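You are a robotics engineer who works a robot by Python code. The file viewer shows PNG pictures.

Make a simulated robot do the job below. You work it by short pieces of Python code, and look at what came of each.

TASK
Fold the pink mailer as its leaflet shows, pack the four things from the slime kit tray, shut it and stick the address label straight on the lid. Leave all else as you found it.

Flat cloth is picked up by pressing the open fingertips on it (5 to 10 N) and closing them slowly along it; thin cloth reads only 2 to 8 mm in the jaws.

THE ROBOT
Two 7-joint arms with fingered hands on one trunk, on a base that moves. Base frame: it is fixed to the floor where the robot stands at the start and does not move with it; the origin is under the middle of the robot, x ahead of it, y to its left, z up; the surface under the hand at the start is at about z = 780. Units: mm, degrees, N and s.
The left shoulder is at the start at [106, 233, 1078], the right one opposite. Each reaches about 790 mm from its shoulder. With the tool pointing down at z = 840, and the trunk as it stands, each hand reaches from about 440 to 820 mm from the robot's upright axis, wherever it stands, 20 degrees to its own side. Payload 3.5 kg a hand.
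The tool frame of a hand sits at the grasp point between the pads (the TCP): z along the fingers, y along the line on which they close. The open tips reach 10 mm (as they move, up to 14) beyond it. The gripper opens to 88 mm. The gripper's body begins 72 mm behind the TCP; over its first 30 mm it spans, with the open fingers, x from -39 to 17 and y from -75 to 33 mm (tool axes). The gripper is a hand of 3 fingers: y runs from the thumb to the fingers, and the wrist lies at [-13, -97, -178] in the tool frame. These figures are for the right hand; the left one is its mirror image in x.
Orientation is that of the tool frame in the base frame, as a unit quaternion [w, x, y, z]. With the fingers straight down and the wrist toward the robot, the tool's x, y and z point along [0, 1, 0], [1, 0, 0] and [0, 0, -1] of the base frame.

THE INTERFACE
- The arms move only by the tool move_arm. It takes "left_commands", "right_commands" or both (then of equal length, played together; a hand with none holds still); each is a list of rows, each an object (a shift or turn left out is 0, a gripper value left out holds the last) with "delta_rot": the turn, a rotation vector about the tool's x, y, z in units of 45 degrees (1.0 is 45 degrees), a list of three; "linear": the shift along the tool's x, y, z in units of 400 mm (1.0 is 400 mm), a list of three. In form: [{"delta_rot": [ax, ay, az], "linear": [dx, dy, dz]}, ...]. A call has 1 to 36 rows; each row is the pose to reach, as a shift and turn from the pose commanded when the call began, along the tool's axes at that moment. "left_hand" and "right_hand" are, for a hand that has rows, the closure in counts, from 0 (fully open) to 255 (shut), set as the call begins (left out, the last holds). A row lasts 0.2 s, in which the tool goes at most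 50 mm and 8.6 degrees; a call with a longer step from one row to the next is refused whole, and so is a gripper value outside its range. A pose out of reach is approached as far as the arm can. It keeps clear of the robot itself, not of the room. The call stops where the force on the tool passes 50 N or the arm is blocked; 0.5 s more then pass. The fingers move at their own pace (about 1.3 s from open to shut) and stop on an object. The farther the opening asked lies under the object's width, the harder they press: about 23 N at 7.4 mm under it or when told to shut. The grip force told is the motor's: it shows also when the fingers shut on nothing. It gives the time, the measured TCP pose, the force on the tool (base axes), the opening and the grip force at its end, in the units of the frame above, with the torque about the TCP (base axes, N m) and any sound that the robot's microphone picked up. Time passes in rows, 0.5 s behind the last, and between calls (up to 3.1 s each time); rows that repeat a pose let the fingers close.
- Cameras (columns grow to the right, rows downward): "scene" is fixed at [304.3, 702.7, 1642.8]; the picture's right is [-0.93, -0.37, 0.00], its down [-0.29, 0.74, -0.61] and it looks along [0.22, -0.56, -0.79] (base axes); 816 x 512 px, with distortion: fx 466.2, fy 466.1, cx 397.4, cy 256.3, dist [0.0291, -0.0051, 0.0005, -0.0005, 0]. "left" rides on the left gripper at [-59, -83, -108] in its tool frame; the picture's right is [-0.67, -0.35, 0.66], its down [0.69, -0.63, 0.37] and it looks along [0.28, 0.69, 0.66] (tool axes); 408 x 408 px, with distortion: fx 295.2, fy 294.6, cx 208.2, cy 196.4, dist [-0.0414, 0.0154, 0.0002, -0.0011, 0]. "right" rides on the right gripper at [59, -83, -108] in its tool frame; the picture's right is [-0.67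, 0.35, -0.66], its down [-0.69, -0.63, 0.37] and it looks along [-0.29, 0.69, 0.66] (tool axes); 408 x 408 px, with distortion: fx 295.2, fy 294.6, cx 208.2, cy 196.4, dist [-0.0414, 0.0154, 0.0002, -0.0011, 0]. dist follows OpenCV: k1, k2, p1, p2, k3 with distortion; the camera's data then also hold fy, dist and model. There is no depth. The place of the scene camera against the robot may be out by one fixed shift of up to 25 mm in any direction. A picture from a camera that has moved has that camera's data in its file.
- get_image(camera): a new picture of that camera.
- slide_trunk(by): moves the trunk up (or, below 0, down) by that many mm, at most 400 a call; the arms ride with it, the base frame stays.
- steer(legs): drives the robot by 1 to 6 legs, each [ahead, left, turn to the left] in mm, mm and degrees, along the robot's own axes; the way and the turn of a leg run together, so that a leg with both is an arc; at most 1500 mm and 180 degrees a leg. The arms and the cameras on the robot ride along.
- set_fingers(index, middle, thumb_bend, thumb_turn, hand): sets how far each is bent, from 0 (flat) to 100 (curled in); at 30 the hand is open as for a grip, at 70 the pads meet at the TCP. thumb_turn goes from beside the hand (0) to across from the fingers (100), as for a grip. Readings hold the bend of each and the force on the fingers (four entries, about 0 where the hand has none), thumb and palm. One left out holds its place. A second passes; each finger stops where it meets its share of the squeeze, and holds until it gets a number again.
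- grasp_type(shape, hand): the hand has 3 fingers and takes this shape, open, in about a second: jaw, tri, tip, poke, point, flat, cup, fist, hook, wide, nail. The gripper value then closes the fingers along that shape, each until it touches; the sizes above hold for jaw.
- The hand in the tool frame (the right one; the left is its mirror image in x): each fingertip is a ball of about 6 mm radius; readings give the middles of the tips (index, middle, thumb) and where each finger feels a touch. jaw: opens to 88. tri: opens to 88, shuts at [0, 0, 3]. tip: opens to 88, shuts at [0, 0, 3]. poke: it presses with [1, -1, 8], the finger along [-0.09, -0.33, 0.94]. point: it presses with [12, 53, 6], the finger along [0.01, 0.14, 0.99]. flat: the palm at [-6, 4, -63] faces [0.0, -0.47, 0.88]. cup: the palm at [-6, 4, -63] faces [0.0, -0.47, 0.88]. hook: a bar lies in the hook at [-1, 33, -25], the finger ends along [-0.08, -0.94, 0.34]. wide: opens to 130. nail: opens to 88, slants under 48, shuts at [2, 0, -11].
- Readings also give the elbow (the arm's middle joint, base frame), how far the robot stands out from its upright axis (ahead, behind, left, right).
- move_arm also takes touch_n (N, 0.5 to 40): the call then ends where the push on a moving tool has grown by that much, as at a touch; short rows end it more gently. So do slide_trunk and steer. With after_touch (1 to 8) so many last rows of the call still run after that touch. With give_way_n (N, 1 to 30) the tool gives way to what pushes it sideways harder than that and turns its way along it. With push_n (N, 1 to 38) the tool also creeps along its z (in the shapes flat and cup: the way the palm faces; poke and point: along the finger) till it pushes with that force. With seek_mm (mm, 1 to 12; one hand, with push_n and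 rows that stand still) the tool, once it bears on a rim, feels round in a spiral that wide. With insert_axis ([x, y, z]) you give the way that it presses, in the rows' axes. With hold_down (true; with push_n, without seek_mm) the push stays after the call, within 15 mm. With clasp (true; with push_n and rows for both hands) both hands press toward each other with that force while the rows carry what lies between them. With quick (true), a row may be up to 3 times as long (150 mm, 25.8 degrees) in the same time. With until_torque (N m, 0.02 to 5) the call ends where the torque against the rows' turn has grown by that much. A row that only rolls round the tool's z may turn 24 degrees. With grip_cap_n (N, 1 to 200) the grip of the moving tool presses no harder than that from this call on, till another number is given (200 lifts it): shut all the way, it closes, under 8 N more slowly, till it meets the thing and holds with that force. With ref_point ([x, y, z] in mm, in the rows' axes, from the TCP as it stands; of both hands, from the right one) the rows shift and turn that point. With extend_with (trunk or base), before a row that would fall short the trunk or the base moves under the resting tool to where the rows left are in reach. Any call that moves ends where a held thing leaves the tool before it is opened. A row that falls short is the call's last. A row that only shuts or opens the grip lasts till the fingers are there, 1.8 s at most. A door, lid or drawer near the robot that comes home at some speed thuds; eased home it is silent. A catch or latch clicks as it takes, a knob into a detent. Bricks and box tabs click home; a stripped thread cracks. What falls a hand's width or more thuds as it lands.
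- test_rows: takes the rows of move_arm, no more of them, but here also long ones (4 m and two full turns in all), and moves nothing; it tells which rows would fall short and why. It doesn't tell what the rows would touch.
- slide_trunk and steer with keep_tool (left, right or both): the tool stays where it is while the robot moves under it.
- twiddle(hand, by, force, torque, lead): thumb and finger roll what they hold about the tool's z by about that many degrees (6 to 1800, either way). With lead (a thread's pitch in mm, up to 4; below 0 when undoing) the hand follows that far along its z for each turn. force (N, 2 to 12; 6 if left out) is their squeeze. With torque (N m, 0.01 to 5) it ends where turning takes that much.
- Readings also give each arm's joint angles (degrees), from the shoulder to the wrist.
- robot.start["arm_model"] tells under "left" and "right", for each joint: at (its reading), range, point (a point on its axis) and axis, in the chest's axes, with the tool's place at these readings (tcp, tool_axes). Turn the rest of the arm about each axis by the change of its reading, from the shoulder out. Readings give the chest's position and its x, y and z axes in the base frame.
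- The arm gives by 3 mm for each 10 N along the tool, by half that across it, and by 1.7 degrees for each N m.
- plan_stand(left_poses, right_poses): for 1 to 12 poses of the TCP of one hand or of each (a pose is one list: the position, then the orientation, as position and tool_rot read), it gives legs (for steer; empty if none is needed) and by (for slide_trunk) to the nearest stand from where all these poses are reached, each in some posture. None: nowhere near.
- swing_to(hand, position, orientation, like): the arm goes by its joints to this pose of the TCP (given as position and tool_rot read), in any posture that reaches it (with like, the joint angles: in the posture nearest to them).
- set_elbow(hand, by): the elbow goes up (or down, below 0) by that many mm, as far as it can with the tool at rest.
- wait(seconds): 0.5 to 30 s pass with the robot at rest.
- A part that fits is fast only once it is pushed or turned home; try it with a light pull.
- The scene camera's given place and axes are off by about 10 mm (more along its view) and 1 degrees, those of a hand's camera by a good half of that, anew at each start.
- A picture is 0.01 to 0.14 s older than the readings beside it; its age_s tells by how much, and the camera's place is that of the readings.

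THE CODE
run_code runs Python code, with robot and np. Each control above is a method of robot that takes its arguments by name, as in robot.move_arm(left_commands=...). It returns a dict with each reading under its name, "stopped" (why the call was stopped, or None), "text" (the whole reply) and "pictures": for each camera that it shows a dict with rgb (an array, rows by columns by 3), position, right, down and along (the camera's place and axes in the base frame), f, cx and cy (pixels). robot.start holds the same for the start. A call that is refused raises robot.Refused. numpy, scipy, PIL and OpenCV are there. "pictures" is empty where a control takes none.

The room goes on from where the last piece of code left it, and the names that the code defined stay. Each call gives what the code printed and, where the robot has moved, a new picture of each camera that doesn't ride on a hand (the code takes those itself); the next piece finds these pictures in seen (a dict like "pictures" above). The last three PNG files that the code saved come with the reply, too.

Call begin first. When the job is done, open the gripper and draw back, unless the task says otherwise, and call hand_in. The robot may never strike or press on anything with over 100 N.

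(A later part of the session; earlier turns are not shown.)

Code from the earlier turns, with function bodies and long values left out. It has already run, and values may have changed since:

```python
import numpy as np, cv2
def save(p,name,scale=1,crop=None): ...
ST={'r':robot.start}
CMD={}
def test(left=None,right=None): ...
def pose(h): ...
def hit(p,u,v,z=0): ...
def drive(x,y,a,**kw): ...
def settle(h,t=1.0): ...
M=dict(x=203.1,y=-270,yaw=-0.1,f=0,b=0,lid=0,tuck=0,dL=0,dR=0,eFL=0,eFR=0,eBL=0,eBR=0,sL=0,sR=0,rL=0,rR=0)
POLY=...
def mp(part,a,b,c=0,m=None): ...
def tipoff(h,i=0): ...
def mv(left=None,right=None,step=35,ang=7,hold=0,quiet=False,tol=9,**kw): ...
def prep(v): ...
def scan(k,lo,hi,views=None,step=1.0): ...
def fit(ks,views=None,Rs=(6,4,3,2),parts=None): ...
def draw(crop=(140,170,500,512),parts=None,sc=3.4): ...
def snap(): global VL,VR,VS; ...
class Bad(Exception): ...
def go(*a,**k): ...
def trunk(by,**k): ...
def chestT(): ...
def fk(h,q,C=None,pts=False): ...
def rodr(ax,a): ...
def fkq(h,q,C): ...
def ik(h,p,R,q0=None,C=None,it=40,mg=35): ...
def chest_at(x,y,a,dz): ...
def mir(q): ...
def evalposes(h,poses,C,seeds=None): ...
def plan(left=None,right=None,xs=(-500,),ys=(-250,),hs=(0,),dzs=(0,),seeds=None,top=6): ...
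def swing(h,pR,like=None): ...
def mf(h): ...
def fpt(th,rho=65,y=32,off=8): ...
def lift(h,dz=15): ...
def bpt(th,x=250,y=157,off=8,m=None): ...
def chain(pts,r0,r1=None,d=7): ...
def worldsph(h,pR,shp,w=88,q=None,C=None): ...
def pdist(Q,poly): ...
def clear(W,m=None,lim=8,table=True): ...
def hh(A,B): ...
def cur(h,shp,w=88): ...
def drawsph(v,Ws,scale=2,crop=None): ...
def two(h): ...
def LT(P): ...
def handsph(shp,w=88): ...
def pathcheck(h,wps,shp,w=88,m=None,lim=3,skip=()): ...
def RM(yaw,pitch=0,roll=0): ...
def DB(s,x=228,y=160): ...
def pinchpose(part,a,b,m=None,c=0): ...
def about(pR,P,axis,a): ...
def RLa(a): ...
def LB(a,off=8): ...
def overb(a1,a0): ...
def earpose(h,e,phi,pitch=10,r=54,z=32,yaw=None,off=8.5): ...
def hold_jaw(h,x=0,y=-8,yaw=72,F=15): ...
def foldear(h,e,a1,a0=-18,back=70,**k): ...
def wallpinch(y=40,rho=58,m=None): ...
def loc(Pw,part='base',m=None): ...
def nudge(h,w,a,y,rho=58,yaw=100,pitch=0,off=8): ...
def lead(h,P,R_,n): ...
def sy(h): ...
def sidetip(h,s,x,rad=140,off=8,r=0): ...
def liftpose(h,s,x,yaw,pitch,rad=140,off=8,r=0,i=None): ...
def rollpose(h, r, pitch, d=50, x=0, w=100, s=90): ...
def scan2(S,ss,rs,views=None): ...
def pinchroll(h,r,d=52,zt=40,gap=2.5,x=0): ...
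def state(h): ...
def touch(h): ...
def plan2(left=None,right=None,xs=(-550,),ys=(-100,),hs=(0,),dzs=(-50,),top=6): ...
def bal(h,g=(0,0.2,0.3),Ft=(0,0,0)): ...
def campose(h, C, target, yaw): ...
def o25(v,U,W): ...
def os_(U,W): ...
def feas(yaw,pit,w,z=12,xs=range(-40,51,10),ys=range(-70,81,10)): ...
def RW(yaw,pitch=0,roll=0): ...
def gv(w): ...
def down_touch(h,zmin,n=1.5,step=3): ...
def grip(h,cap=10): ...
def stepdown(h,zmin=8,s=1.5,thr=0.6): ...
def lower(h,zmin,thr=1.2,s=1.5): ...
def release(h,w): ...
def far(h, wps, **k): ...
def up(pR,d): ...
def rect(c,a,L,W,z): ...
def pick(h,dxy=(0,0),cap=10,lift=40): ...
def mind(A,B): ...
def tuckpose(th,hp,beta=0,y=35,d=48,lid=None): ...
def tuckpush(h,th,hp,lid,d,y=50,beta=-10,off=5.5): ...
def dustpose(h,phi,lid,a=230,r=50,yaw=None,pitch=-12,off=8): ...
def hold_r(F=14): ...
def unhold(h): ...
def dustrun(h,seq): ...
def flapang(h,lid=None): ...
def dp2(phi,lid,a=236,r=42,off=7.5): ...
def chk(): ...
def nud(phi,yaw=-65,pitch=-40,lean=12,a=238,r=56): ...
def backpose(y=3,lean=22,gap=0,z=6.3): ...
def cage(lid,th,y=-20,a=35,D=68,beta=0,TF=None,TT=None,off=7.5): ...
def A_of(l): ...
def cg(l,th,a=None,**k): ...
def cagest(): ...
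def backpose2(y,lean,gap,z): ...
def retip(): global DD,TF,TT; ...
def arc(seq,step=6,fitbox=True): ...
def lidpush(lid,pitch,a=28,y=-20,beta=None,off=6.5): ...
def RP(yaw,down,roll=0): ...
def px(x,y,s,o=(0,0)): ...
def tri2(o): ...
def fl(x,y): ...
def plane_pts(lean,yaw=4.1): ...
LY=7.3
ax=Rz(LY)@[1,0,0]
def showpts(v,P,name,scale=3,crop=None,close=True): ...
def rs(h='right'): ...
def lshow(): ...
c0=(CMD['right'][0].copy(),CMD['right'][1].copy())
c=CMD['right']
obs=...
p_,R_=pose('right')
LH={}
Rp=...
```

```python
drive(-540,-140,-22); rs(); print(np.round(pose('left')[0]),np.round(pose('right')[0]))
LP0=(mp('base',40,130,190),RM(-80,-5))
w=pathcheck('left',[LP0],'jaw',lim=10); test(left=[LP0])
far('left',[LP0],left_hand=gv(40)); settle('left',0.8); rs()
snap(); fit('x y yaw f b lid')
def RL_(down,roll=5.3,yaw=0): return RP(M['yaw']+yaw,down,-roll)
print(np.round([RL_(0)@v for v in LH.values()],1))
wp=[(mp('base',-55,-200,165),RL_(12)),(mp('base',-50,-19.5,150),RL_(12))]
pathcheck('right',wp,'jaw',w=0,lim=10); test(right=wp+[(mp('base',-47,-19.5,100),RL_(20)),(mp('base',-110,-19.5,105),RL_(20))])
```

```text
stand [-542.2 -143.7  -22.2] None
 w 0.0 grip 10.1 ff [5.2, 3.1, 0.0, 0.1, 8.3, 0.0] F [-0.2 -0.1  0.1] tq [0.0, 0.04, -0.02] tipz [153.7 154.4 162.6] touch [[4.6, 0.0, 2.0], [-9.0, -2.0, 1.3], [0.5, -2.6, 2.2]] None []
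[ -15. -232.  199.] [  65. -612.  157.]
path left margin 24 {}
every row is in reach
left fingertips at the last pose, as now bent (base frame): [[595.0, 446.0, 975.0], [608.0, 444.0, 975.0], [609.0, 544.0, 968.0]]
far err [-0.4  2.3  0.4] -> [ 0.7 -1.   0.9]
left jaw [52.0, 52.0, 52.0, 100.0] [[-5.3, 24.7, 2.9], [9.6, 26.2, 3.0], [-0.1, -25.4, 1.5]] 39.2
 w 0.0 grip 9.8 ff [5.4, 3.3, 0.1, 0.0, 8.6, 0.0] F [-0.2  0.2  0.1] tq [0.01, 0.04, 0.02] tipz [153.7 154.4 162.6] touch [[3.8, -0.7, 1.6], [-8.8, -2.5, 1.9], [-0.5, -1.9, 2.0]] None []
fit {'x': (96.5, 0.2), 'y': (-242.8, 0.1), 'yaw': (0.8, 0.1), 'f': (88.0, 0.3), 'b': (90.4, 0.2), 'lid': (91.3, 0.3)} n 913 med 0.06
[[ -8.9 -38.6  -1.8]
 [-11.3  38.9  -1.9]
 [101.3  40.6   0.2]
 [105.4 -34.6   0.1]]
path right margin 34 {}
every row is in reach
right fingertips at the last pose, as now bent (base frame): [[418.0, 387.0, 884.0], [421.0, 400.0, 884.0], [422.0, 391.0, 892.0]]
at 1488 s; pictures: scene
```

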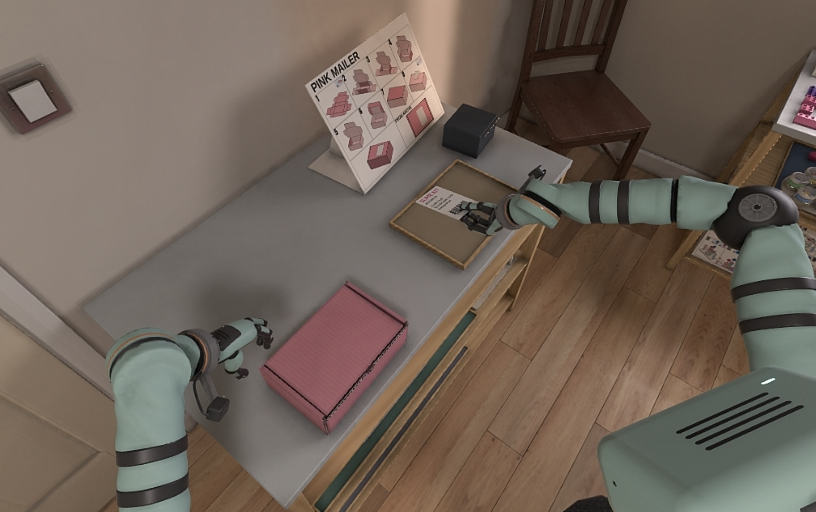

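```python
wp=[(mp('base',-55,-200,160),RL_(13)),(mp('base',-48,-19.5,145),RL_(15))]
far('right',wp,step=22); go(right=(mp('base',-47,-19.5,130),RL_(15)),step=6,hold=3); rs(); print(ST['r']['right_joint angles'])
snap(); p_,R_=pose('right'); LW={k:p_+R_@v for k,v in LH.items()}; print({k:np.round(loc(v),1).tolist() for k,v in LW.items()})
LIDC=[mp('lid',a,b,-1.5) for a,b in POLY['lid']]
def lab_show(LW):
    showpts(VR,[(list(LW.values()),'lime'),(LIDC,'yellow')],'a.png'); showpts(VL,[(list(LW.values()),'lime'),(LIDC,'yellow')],'b.png'); showpts(VS,[(list(LW.values()),'lime'),(LIDC,'yellow')],'c.png',scale=7,crop=(250,270,420,440))
lab_show(LW)
```

```text
far err [ 2.9 -0.3  0.5] -> [0.5 0.  0.3]
 w 0.0 grip 10.7 ff [4.9, 3.1, 0.0, 0.0, 8.0, 0.0] F [-0.2  0.  -0.2] tq [0.04, 0.0, 0.02] tipz [129.9 129.5 138.2] touch [[4.1, -0.7, 2.4], [-8.9, -1.8, 1.5], [-0.2, -2.3, 2.3]] None []
[132.9, 21.7, -110.6, 91.1, -120.0, 56.4, 69.0]
{'NR': [-56.1, -57.8, 131.3], 'NL': [-57.4, 19.8, 131.6], 'FL': [51.9, 19.9, 104.0], 'FR': [54.7, -55.4, 103.2]}
at 1494 s; pictures: scene, a.png, b.png, c.png
```

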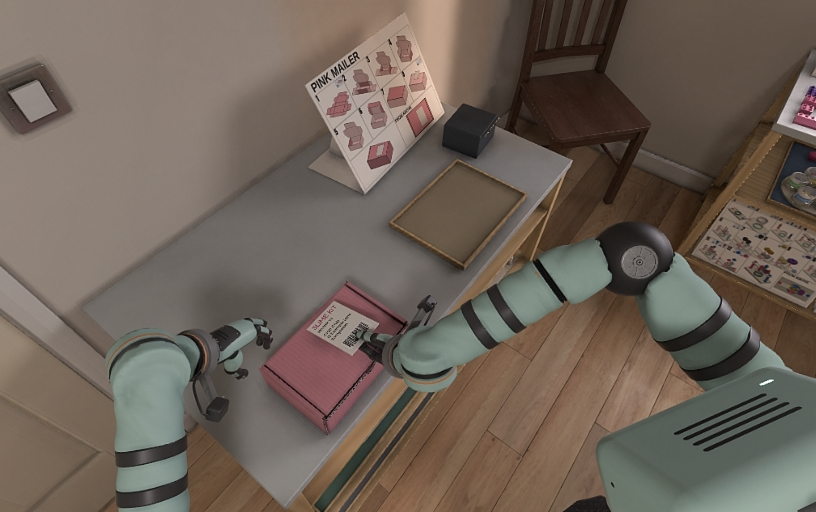

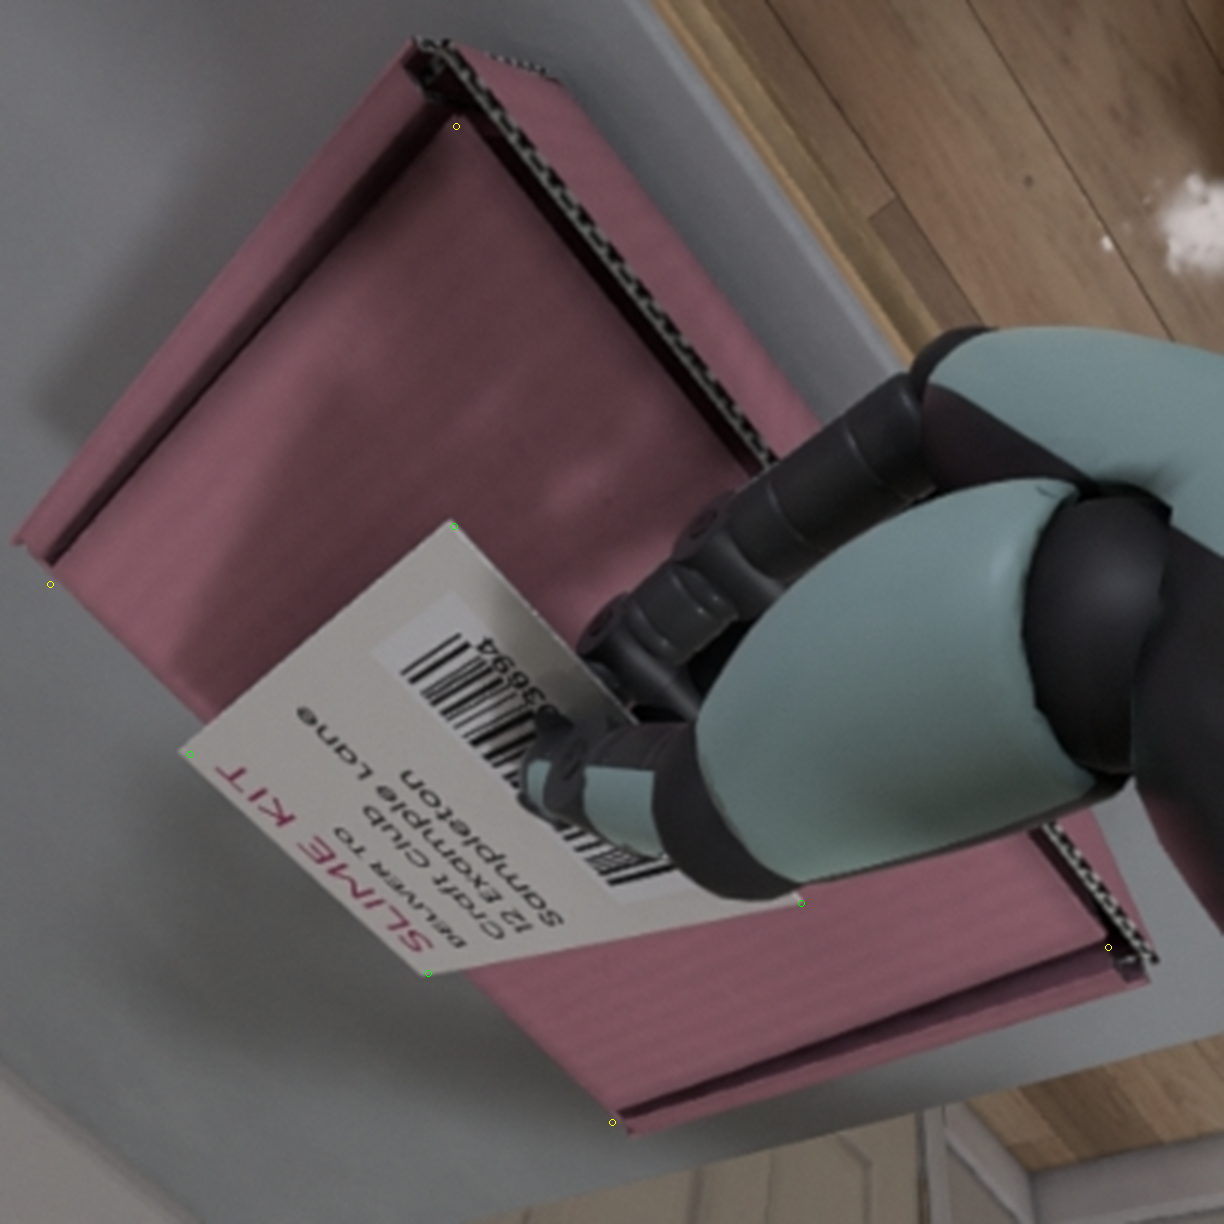

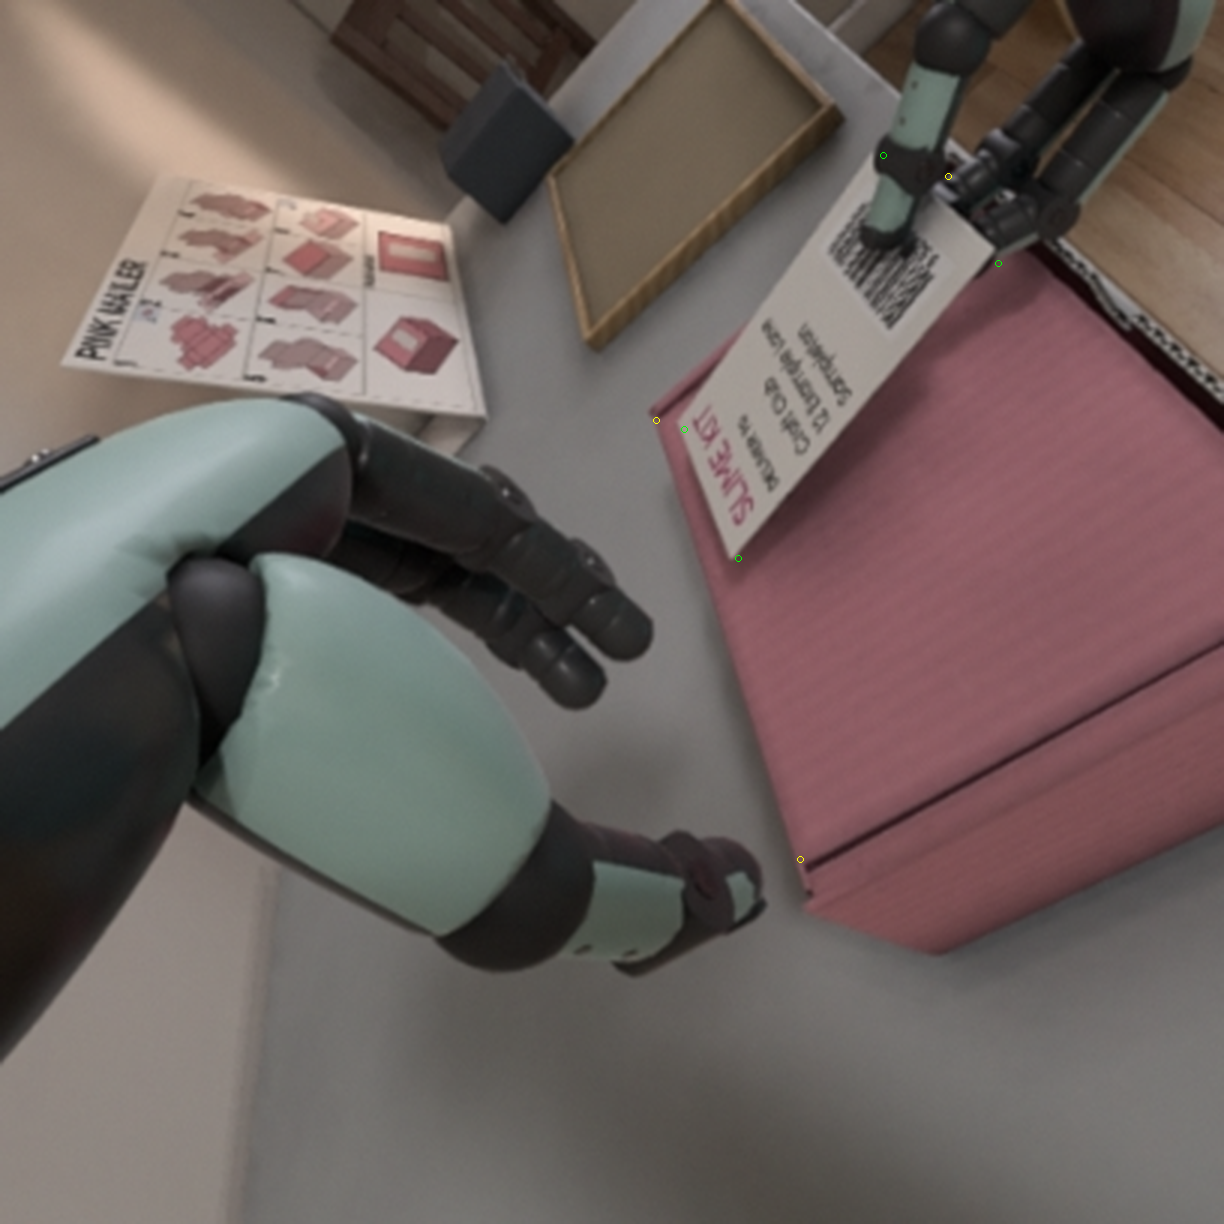

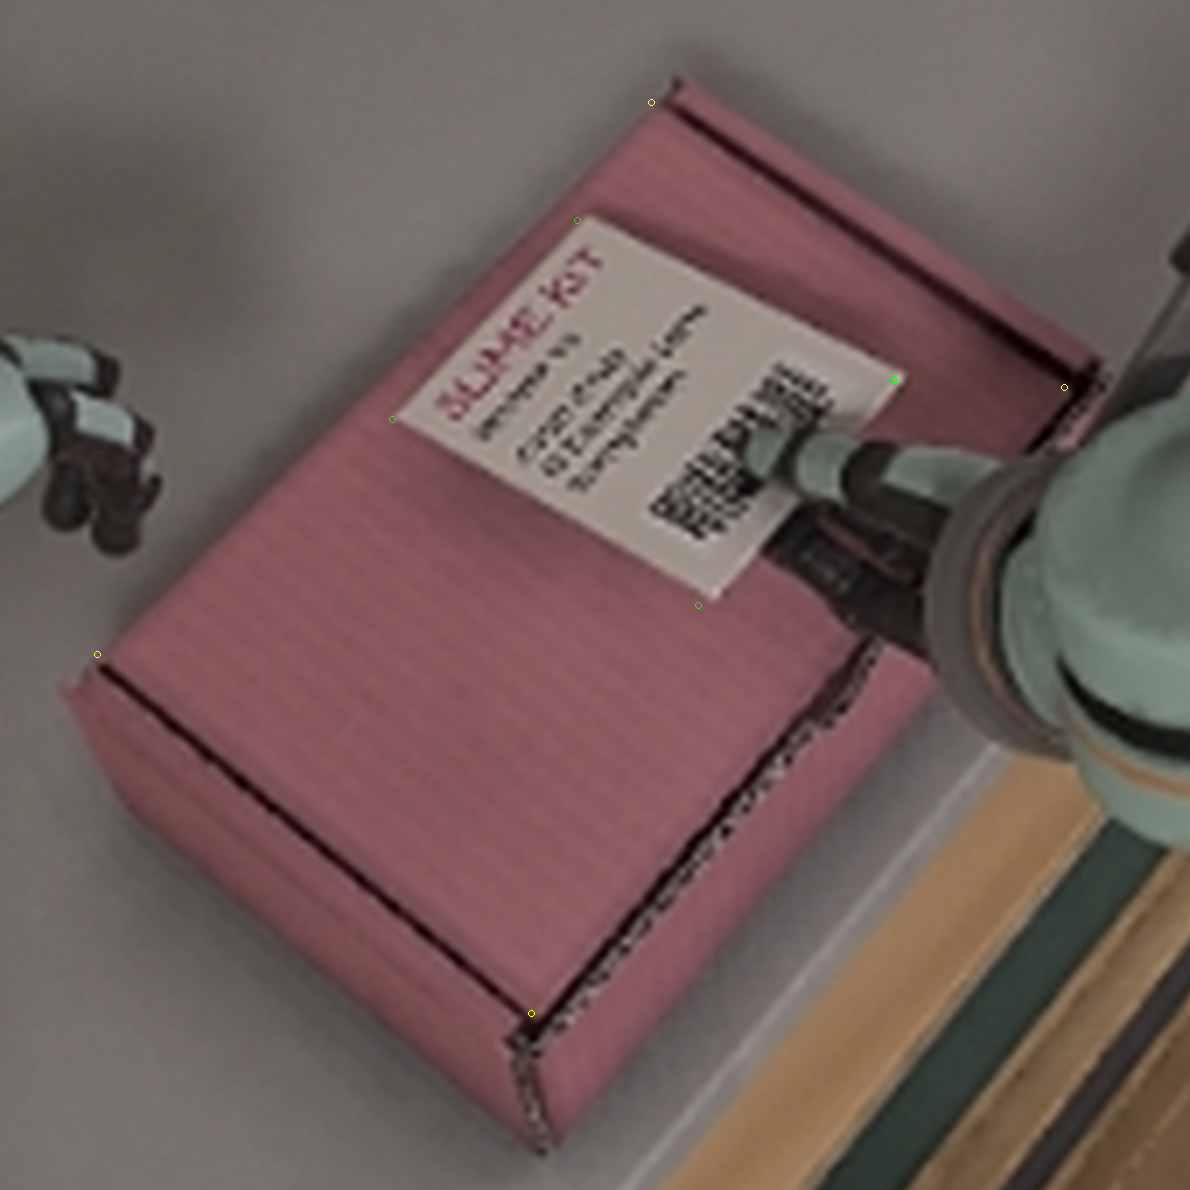

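```python
so=(250,270)
obs={'NR':[(VR,px(450,518,3)),(VS,px(908,376,7,so))],
'NL':[(VR,px(803,903,3)),(VS,px(713,600,7,so)),(VL,px(995,252,3))],
'FL':[(VR,px(424,975,3)),(VS,px(394,420,7,so)),(VL,px(733,557,3))],
'FR':[(VR,px(179,751,3)),(VS,px(586,213,7,so)),(VL,px(678,423,3))],
'lFR':[(VR,px(458,112,3)),(VS,px(1075,388,7,so))],'lBR':[(VR,px(55,567,3)),(VS,px(660,103,7,so))],
'lBL':[(VR,px(622,1114,3)),(VS,px(103,662,7,so)),(VL,px(806,866,3))],'lFL':[(VR,px(1108,940,3)),(VS,px(532,1017,7,so))]}
Q={}
for k,o in obs.items():
    P,e=tri2(o); Q[k]=loc(P); print(k,np.round(Q[k],1),e)
def yw(a,b): d=Q[b]-Q[a]; return round(np.degrees(np.arctan2(d[1],d[0])),2)
print('label long',yw('NR','FR'),yw('NL','FL'),'short',yw('NR','NL')-90,yw('FR','FL')-90)
print('lid long',yw('lFR','lFL')-90,yw('lBR','lBL')-90,'short',yw('lFR','lBR'),yw('lFL','lBL'))
print('lid centre',np.mean([Q[k] for k in('lFR','lBR','lBL','lFL')],0),'label centre',np.mean([Q[k] for k in('NR','NL','FL','FR')],0))
```

```text
NR [-59.9 -59.2 136.4] [ 0.1 -0.  -0.1 -0.3]
NL [-58.9  18.  133.7] [-0.4  0.  -0.8 -0.   0.7 -0.4]
FL [ 52.3  19.2 104.9] [-0.1  0.1 -0.3 -0.7  0.7  0. ]
FR [ 54.5 -57.7 104.9] [-0.4  0.1 -0.4 -0.1  0.8  0. ]
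lFR [ -76.2 -109.    75.8] [ 0.  -0.1 -0.2 -0.1]
lBR [  76.7 -110.9   75.4] [-0.  -0.  -0.   0.1]
lBL [ 76.3 108.9  76.7] [-0.9  0.3 -0.7  0.3  1.  -0.2]
lFL [-74.4 107.8  73.1] [-0.   0.   0.1  0.1]
label long 0.75 0.64 short -0.7000000000000028 1.6099999999999994
lid long -0.45999999999999375 0.12000000000000455 short -0.72 0.42
lid centre [ 0.6 -0.8 75.3] label centre [ -3.  -19.9 120. ]
at 1494 s; pictures: none, as the robot has not moved
```

```python
p_,R_=CMD['right']
LH={k:R_.T@(mp('base',*Q[k])-p_) for k in('NR','NL','FL','FR')}; FM=(LH['FL']+LH['FR'])/2; print(FM)
def lay(z,down=18,x=59.0,y=-20.2,yaw=-0.8,roll=5.0):
    R2=RL_(down,roll=roll,yaw=yaw); return (mp('base',x,y,z)-R2@FM,R2)
for z in (84,77,69):
    P=lay(z); print(z,np.round(loc(P[0]),1),clear(worldsph('right',P,'jaw',0),None,12))
go(right=[lay(95),lay(84)],step=4,ang=2,hold=3); rs()
snap(); p_,R_=CMD['right']; LW={k:p_+R_@v for k,v in LH.items()}; print({k:np.round(loc(v),1).tolist() for k,v in LW.items()}); lab_show(LW)
```

```text
[ -0.1  -1.8 103.5]
84 [-39.9 -19.1 114.3] [('mid', 'f', 11)]
77 [-39.9 -19.1 107.3] [('idx', 'f', 6), ('idx', 'lid', 9), ('idx', 'tuck', 9), ('mid', 'f', 5), ('mid', 'lid', 8), ('mid', 'tuck', 8)]
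69 [-39.9 -19.1  99.3] [('idx', 'f', -1), ('idx', 'lid', 1), ('idx', 'tuck', 1), ('mid', 'f', -2), ('mid', 'lid', 0), ('mid', 'tuck', 0)]
 w 0.0 grip 9.8 ff [5.0, 3.1, 0.0, 0.0, 8.0, 0.0] F [ 0.2 -0.1 -0. ] tq [0.01, -0.01, 0.02] tipz [115.3 115.  123.5] touch [[4.2, -1.1, 2.5], [-9.2, -1.4, 1.1], [-0.9, -1.5, 1.8]] None []
{'NR': [-53.1, -58.6, 121.2], 'NL': [-51.0, 18.6, 118.8], 'FL': [58.5, 18.3, 84.2], 'FR': [59.5, -58.7, 83.8]}
at 1496 s; pictures: scene, a.png, b.png, c.png
```

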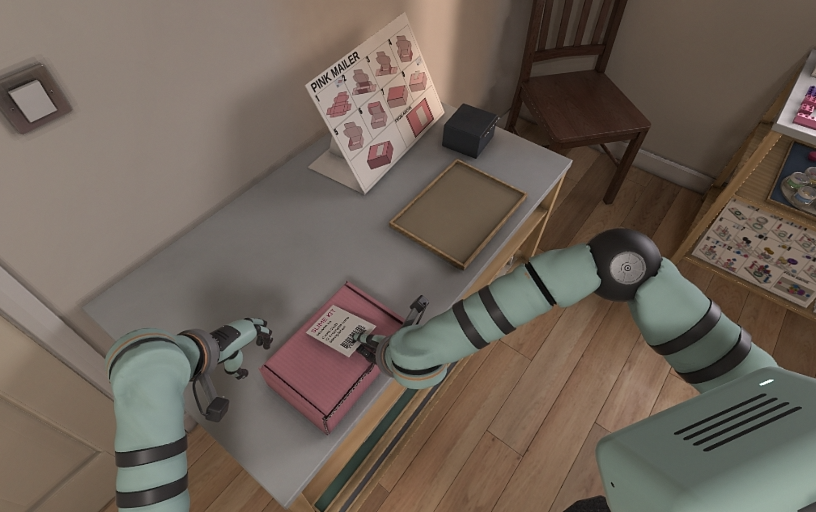

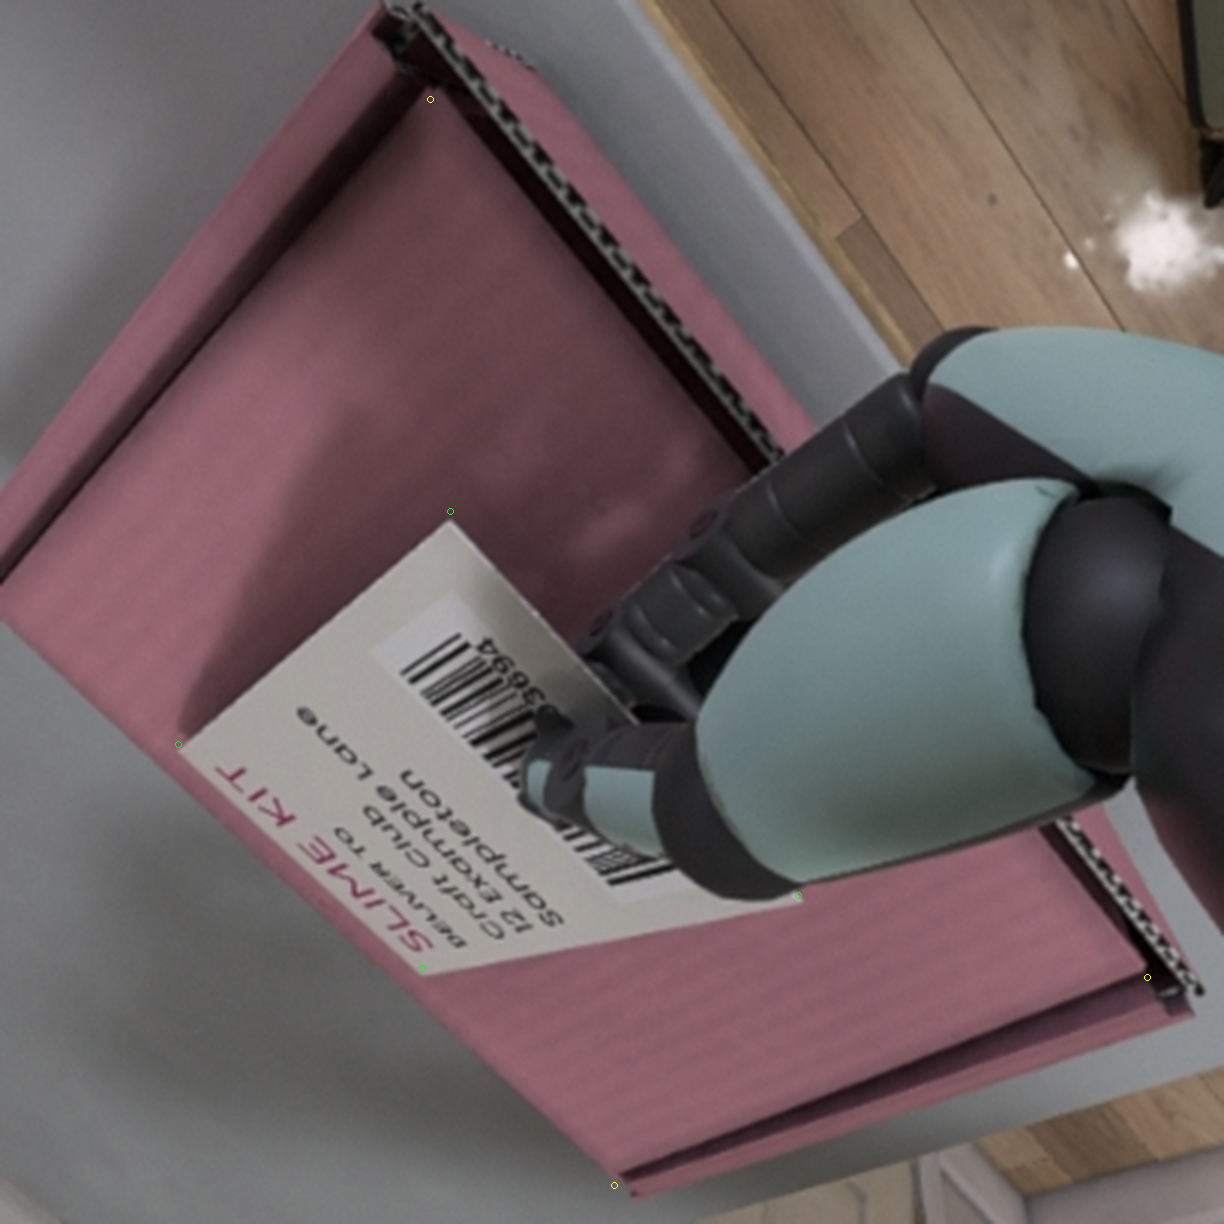

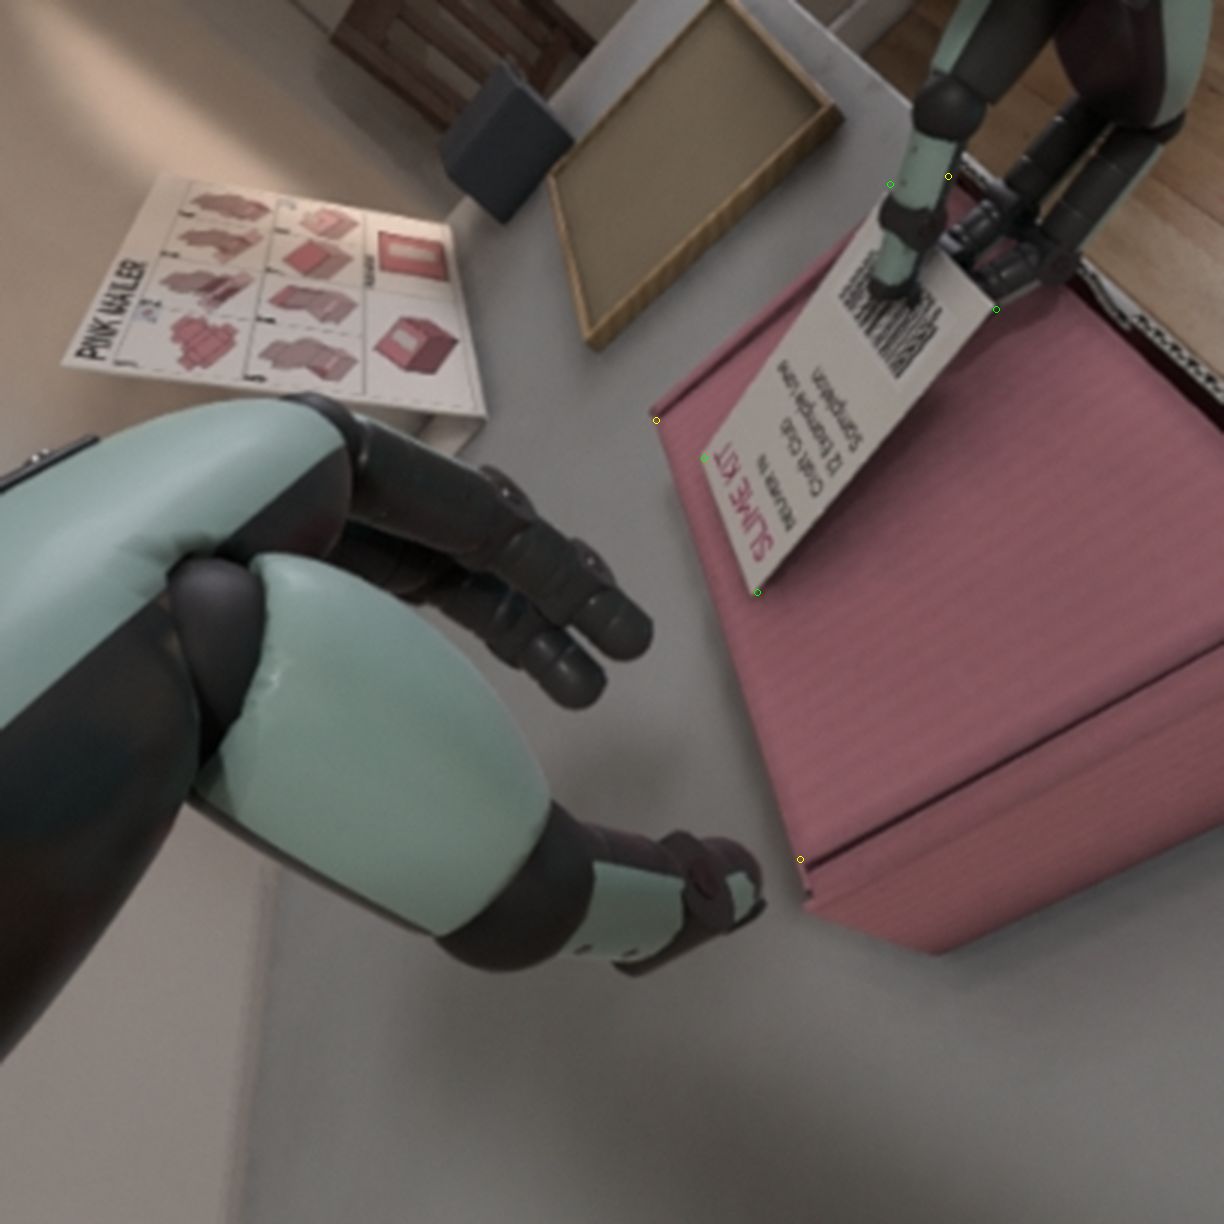

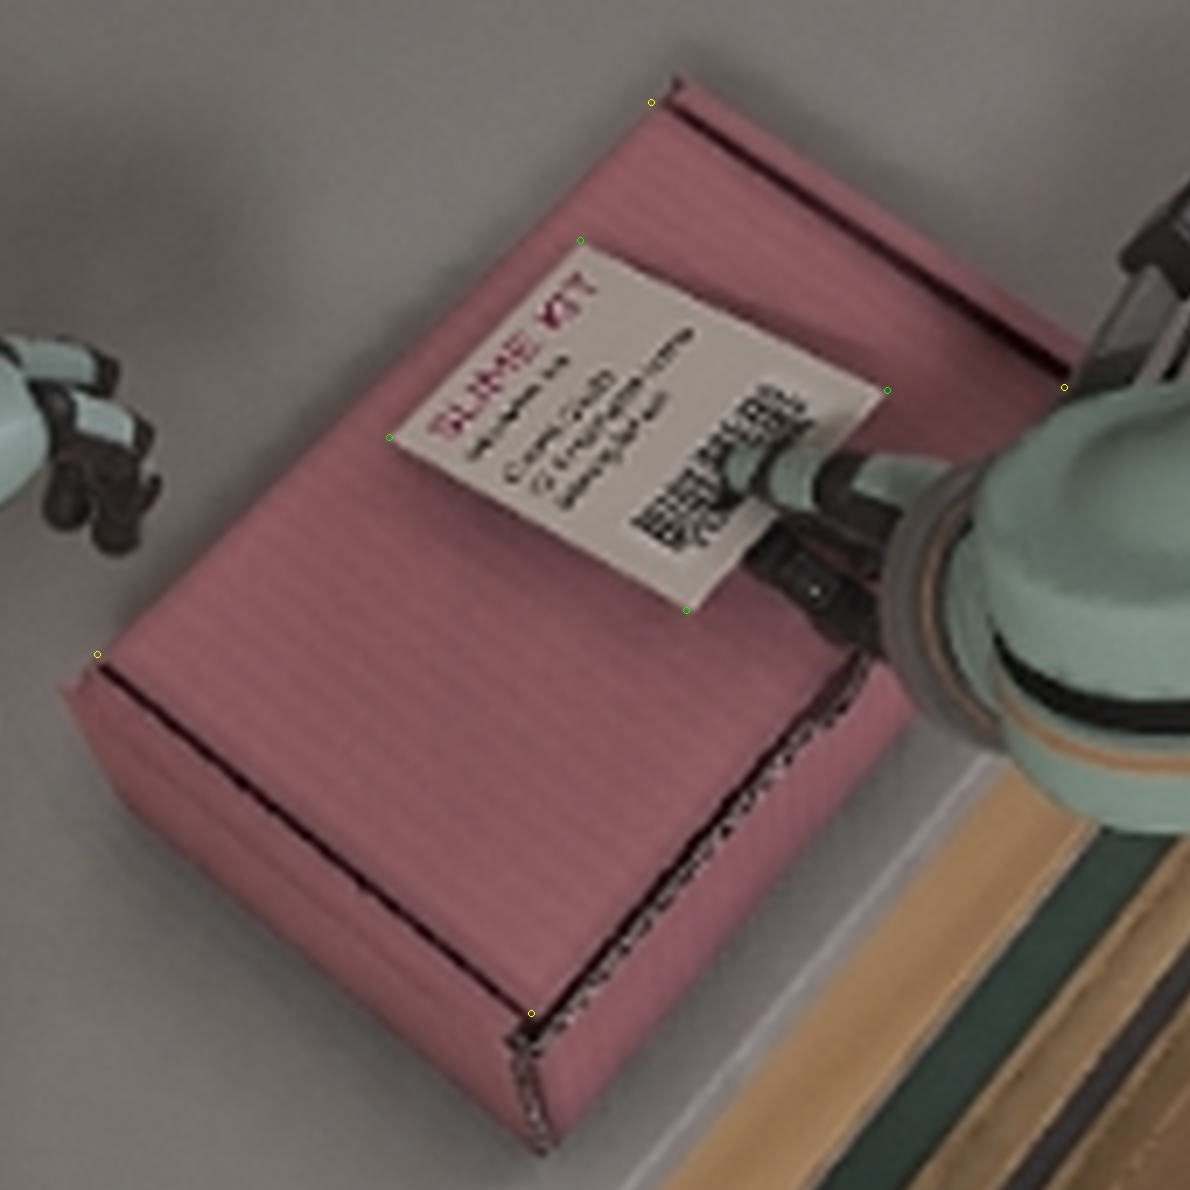

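```python
r=mv(right=[lay(78),lay(74.5,x=58.3)],step=2,hold=3,quiet=True); rs()
TL=np.array([tipoff('left',i) for i in range(3)]); print(TL)
def lpress(x,z,y=-20.2,yaw=-88):
    R2=RM(yaw,-1.5); T=TL@R2.T; cen=(T[:2].mean(0)+T[2])/2
    return (mp('base',x,y,z)-np.r_[cen[:2],T[:,2].min()],R2)
wp=[lpress(47,150,y=30),lpress(46,120)]
PE=lpress(46,84)
print(mind(worldsph('left',PE,'jaw',40),worldsph('right',CMD['right'],'jaw',30)),mind(worldsph('left',wp[1],'jaw',40),worldsph('right',CMD['right'],'jaw',30)))
pathcheck('left',wp+[PE],'jaw',w=40,lim=3); test(left=wp+[PE])
far('left',wp,step=20); go(left=lpress(46,100),step=6,hold=2); state('left'); rs()
snap(); p_,R_=CMD['right']; lab_show(LW)
```

```text
w 0.0 grip 9.9 ff [4.9, 3.2, 0.0, 0.0, 8.0, 0.0] F [-0.4  0.2  0. ] tq [0.01, -0.01, 0.01] tipz [103.9 103.6 112.1] touch [[4.7, -1.1, 1.9], [-8.8, -1.2, 2.2], [-0.6, -2.0, 2.9]] None []
[[ -5.3  24.7   2.9]
 [  9.6  26.2   3. ]
 [ -0.1 -25.4   1.5]]
(59, 'thumb', 'thumb') (66, 'idx', 'thumb')
path left margin 40 {('idx', 'lid'): 0, ('mid', 'lid'): -1, ('thumb', 'lid'): -1}
every row is in reach
left fingertips at the last pose, as now bent (base frame): [[559.0, 328.0, 867.0], [572.0, 323.0, 867.0], [575.0, 376.0, 867.0]]
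far err [-0.2 -1.7 -2.3] -> [ 0.5 -0.2  1.6]
  tips [[39.0, -46.3, 98.7], [53.9, -47.3, 98.6], [42.6, 4.0, 98.7]] ff [0.0, 0.0, 0.1, 0.1, 0.0, 0.0] F [ 0.1  0.4 -0.2] w 39.2 []
 w 0.0 grip 10.2 ff [4.9, 3.1, 0.0, 0.0, 7.9, 0.0] F [-0.3 -0.   0. ] tq [-0.03, -0.02, 0.0] tipz [104.  103.7 112.2] touch [[3.9, -0.7, 2.5], [-8.7, -2.2, 2.9], [-0.6, -1.8, 1.7]] None []
at 1503 s; pictures: scene, a.png, b.png, c.png
```

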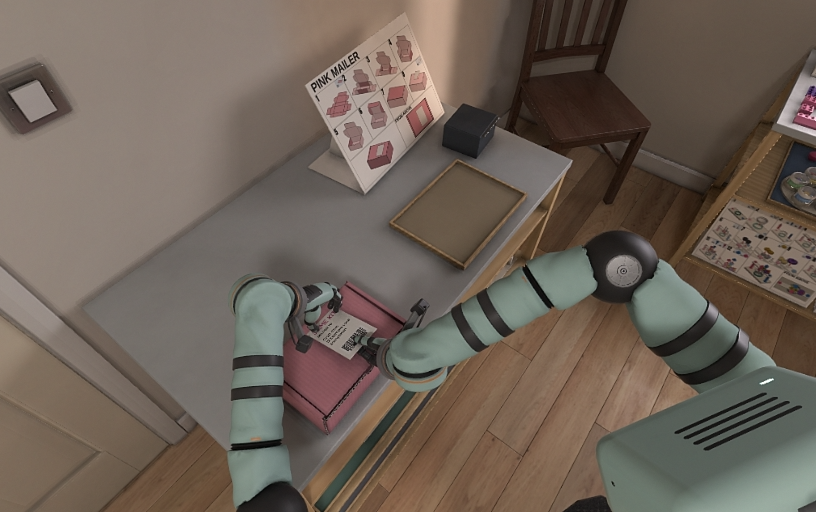

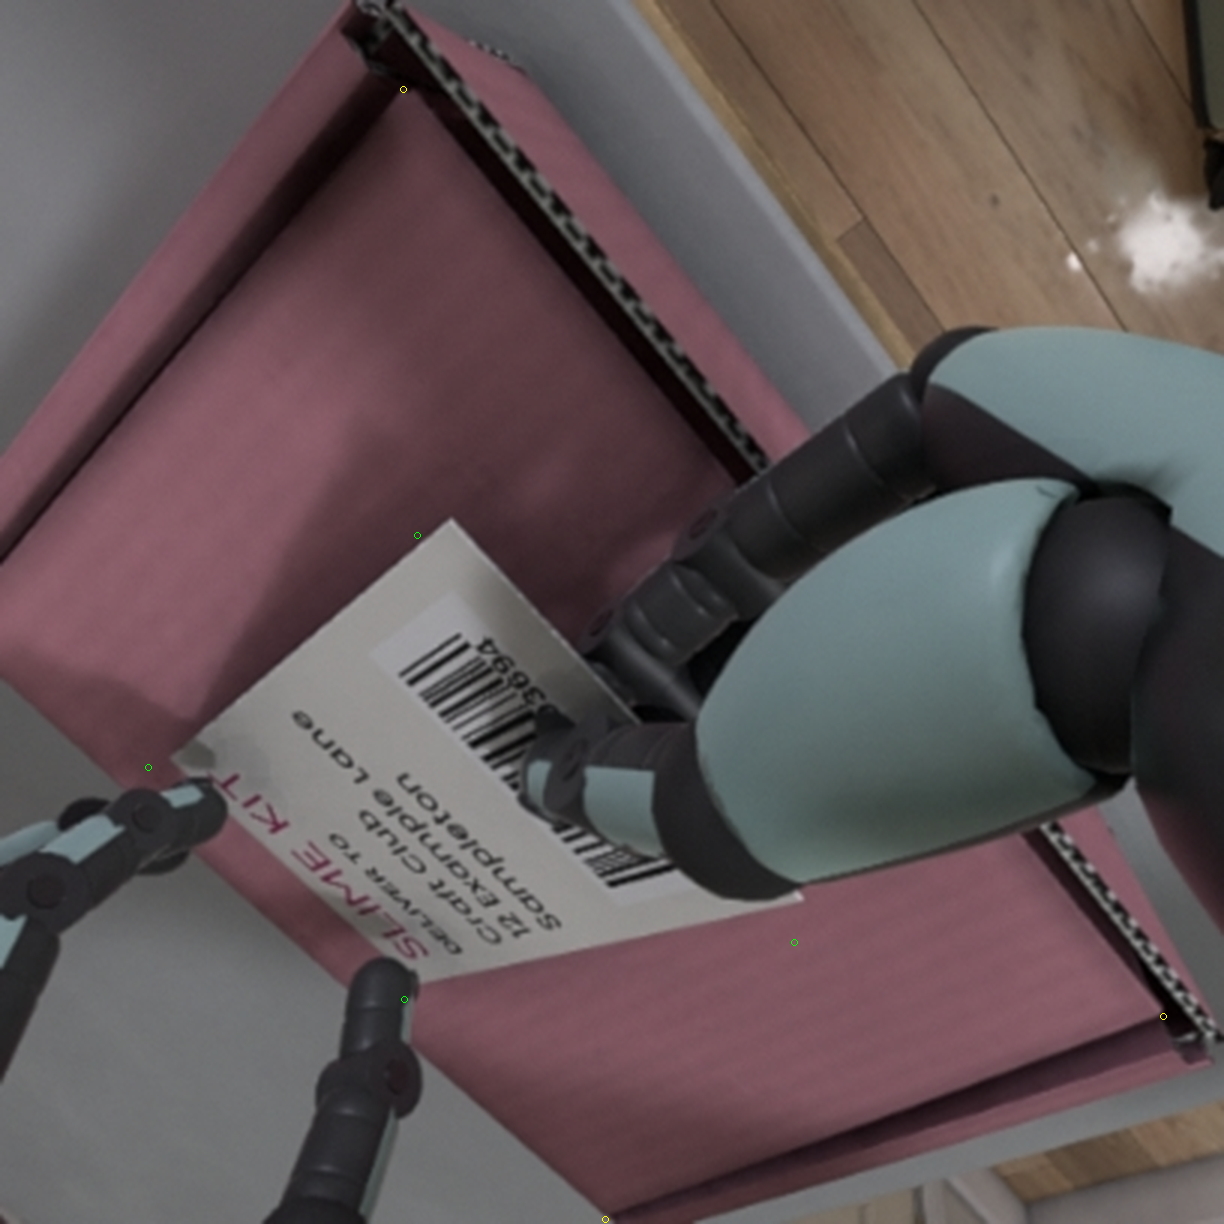

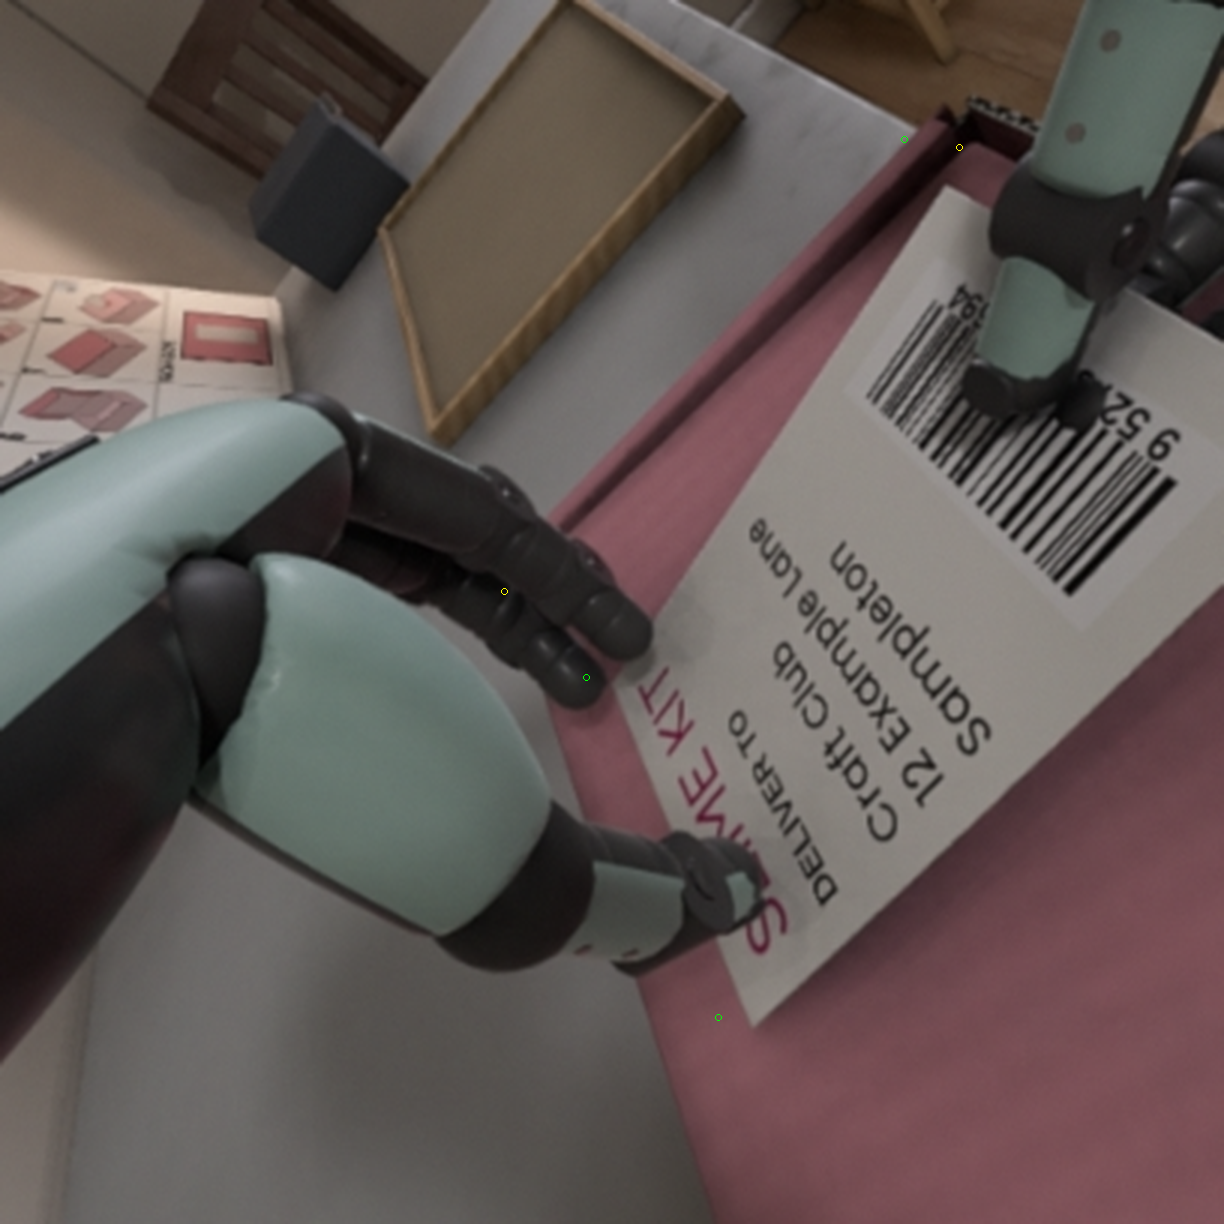

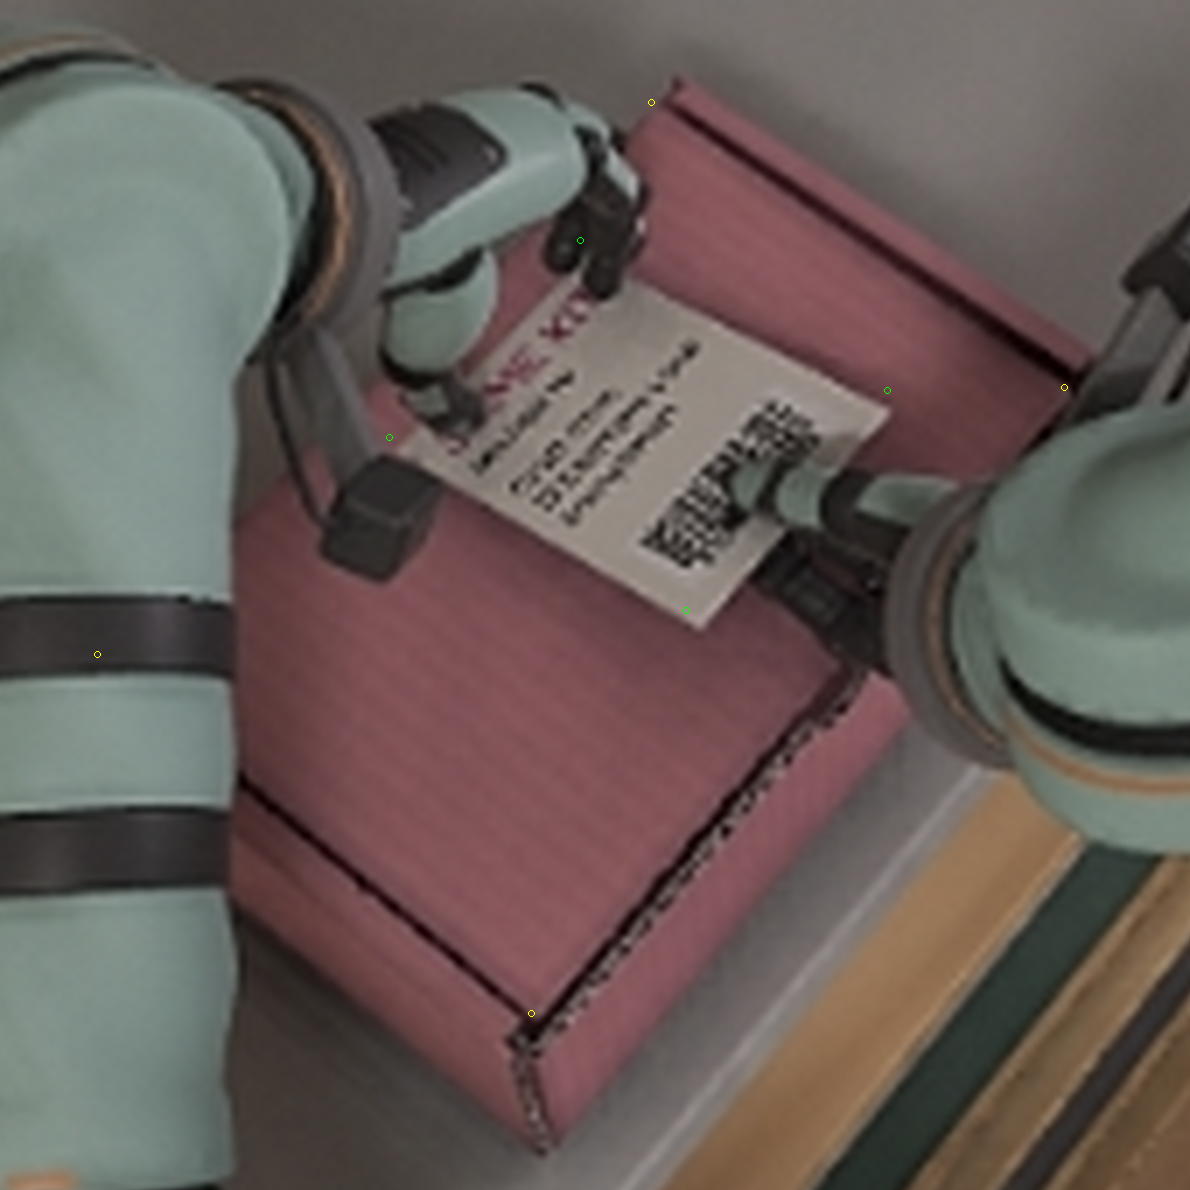

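```python
def hl(v,x,y,s=3,z=80.5,o=(0,0)): return loc(hit(v,*px(x,y,s,o),z))[:2]
for v,a,b,c_,d in ((VL,(612,685),(755,1026),(548,703),(720,1224)),(VR,(169,757),(418,984),(0,679),(605,1215))):
    A,B,C_,D=[hl(v,*u) for u in (a,b,c_,d)]
    f=lambda P,Q_: round(np.degrees(np.arctan2(*(Q_-P)[::-1]))-90,2)
    print(np.round([A,B,C_,D],1).tolist(),f(A,B),f(C_,D))
```

```text
[[57.3, -56.7], [56.2, 20.5], [75.3, -66.5], [75.0, 41.6]] 0.77 0.17
[[59.2, -57.5], [58.7, 19.6], [77.9, -94.0], [76.9, 107.3]] 0.34 0.28
at 1503 s; pictures: none, as the robot has not moved
```

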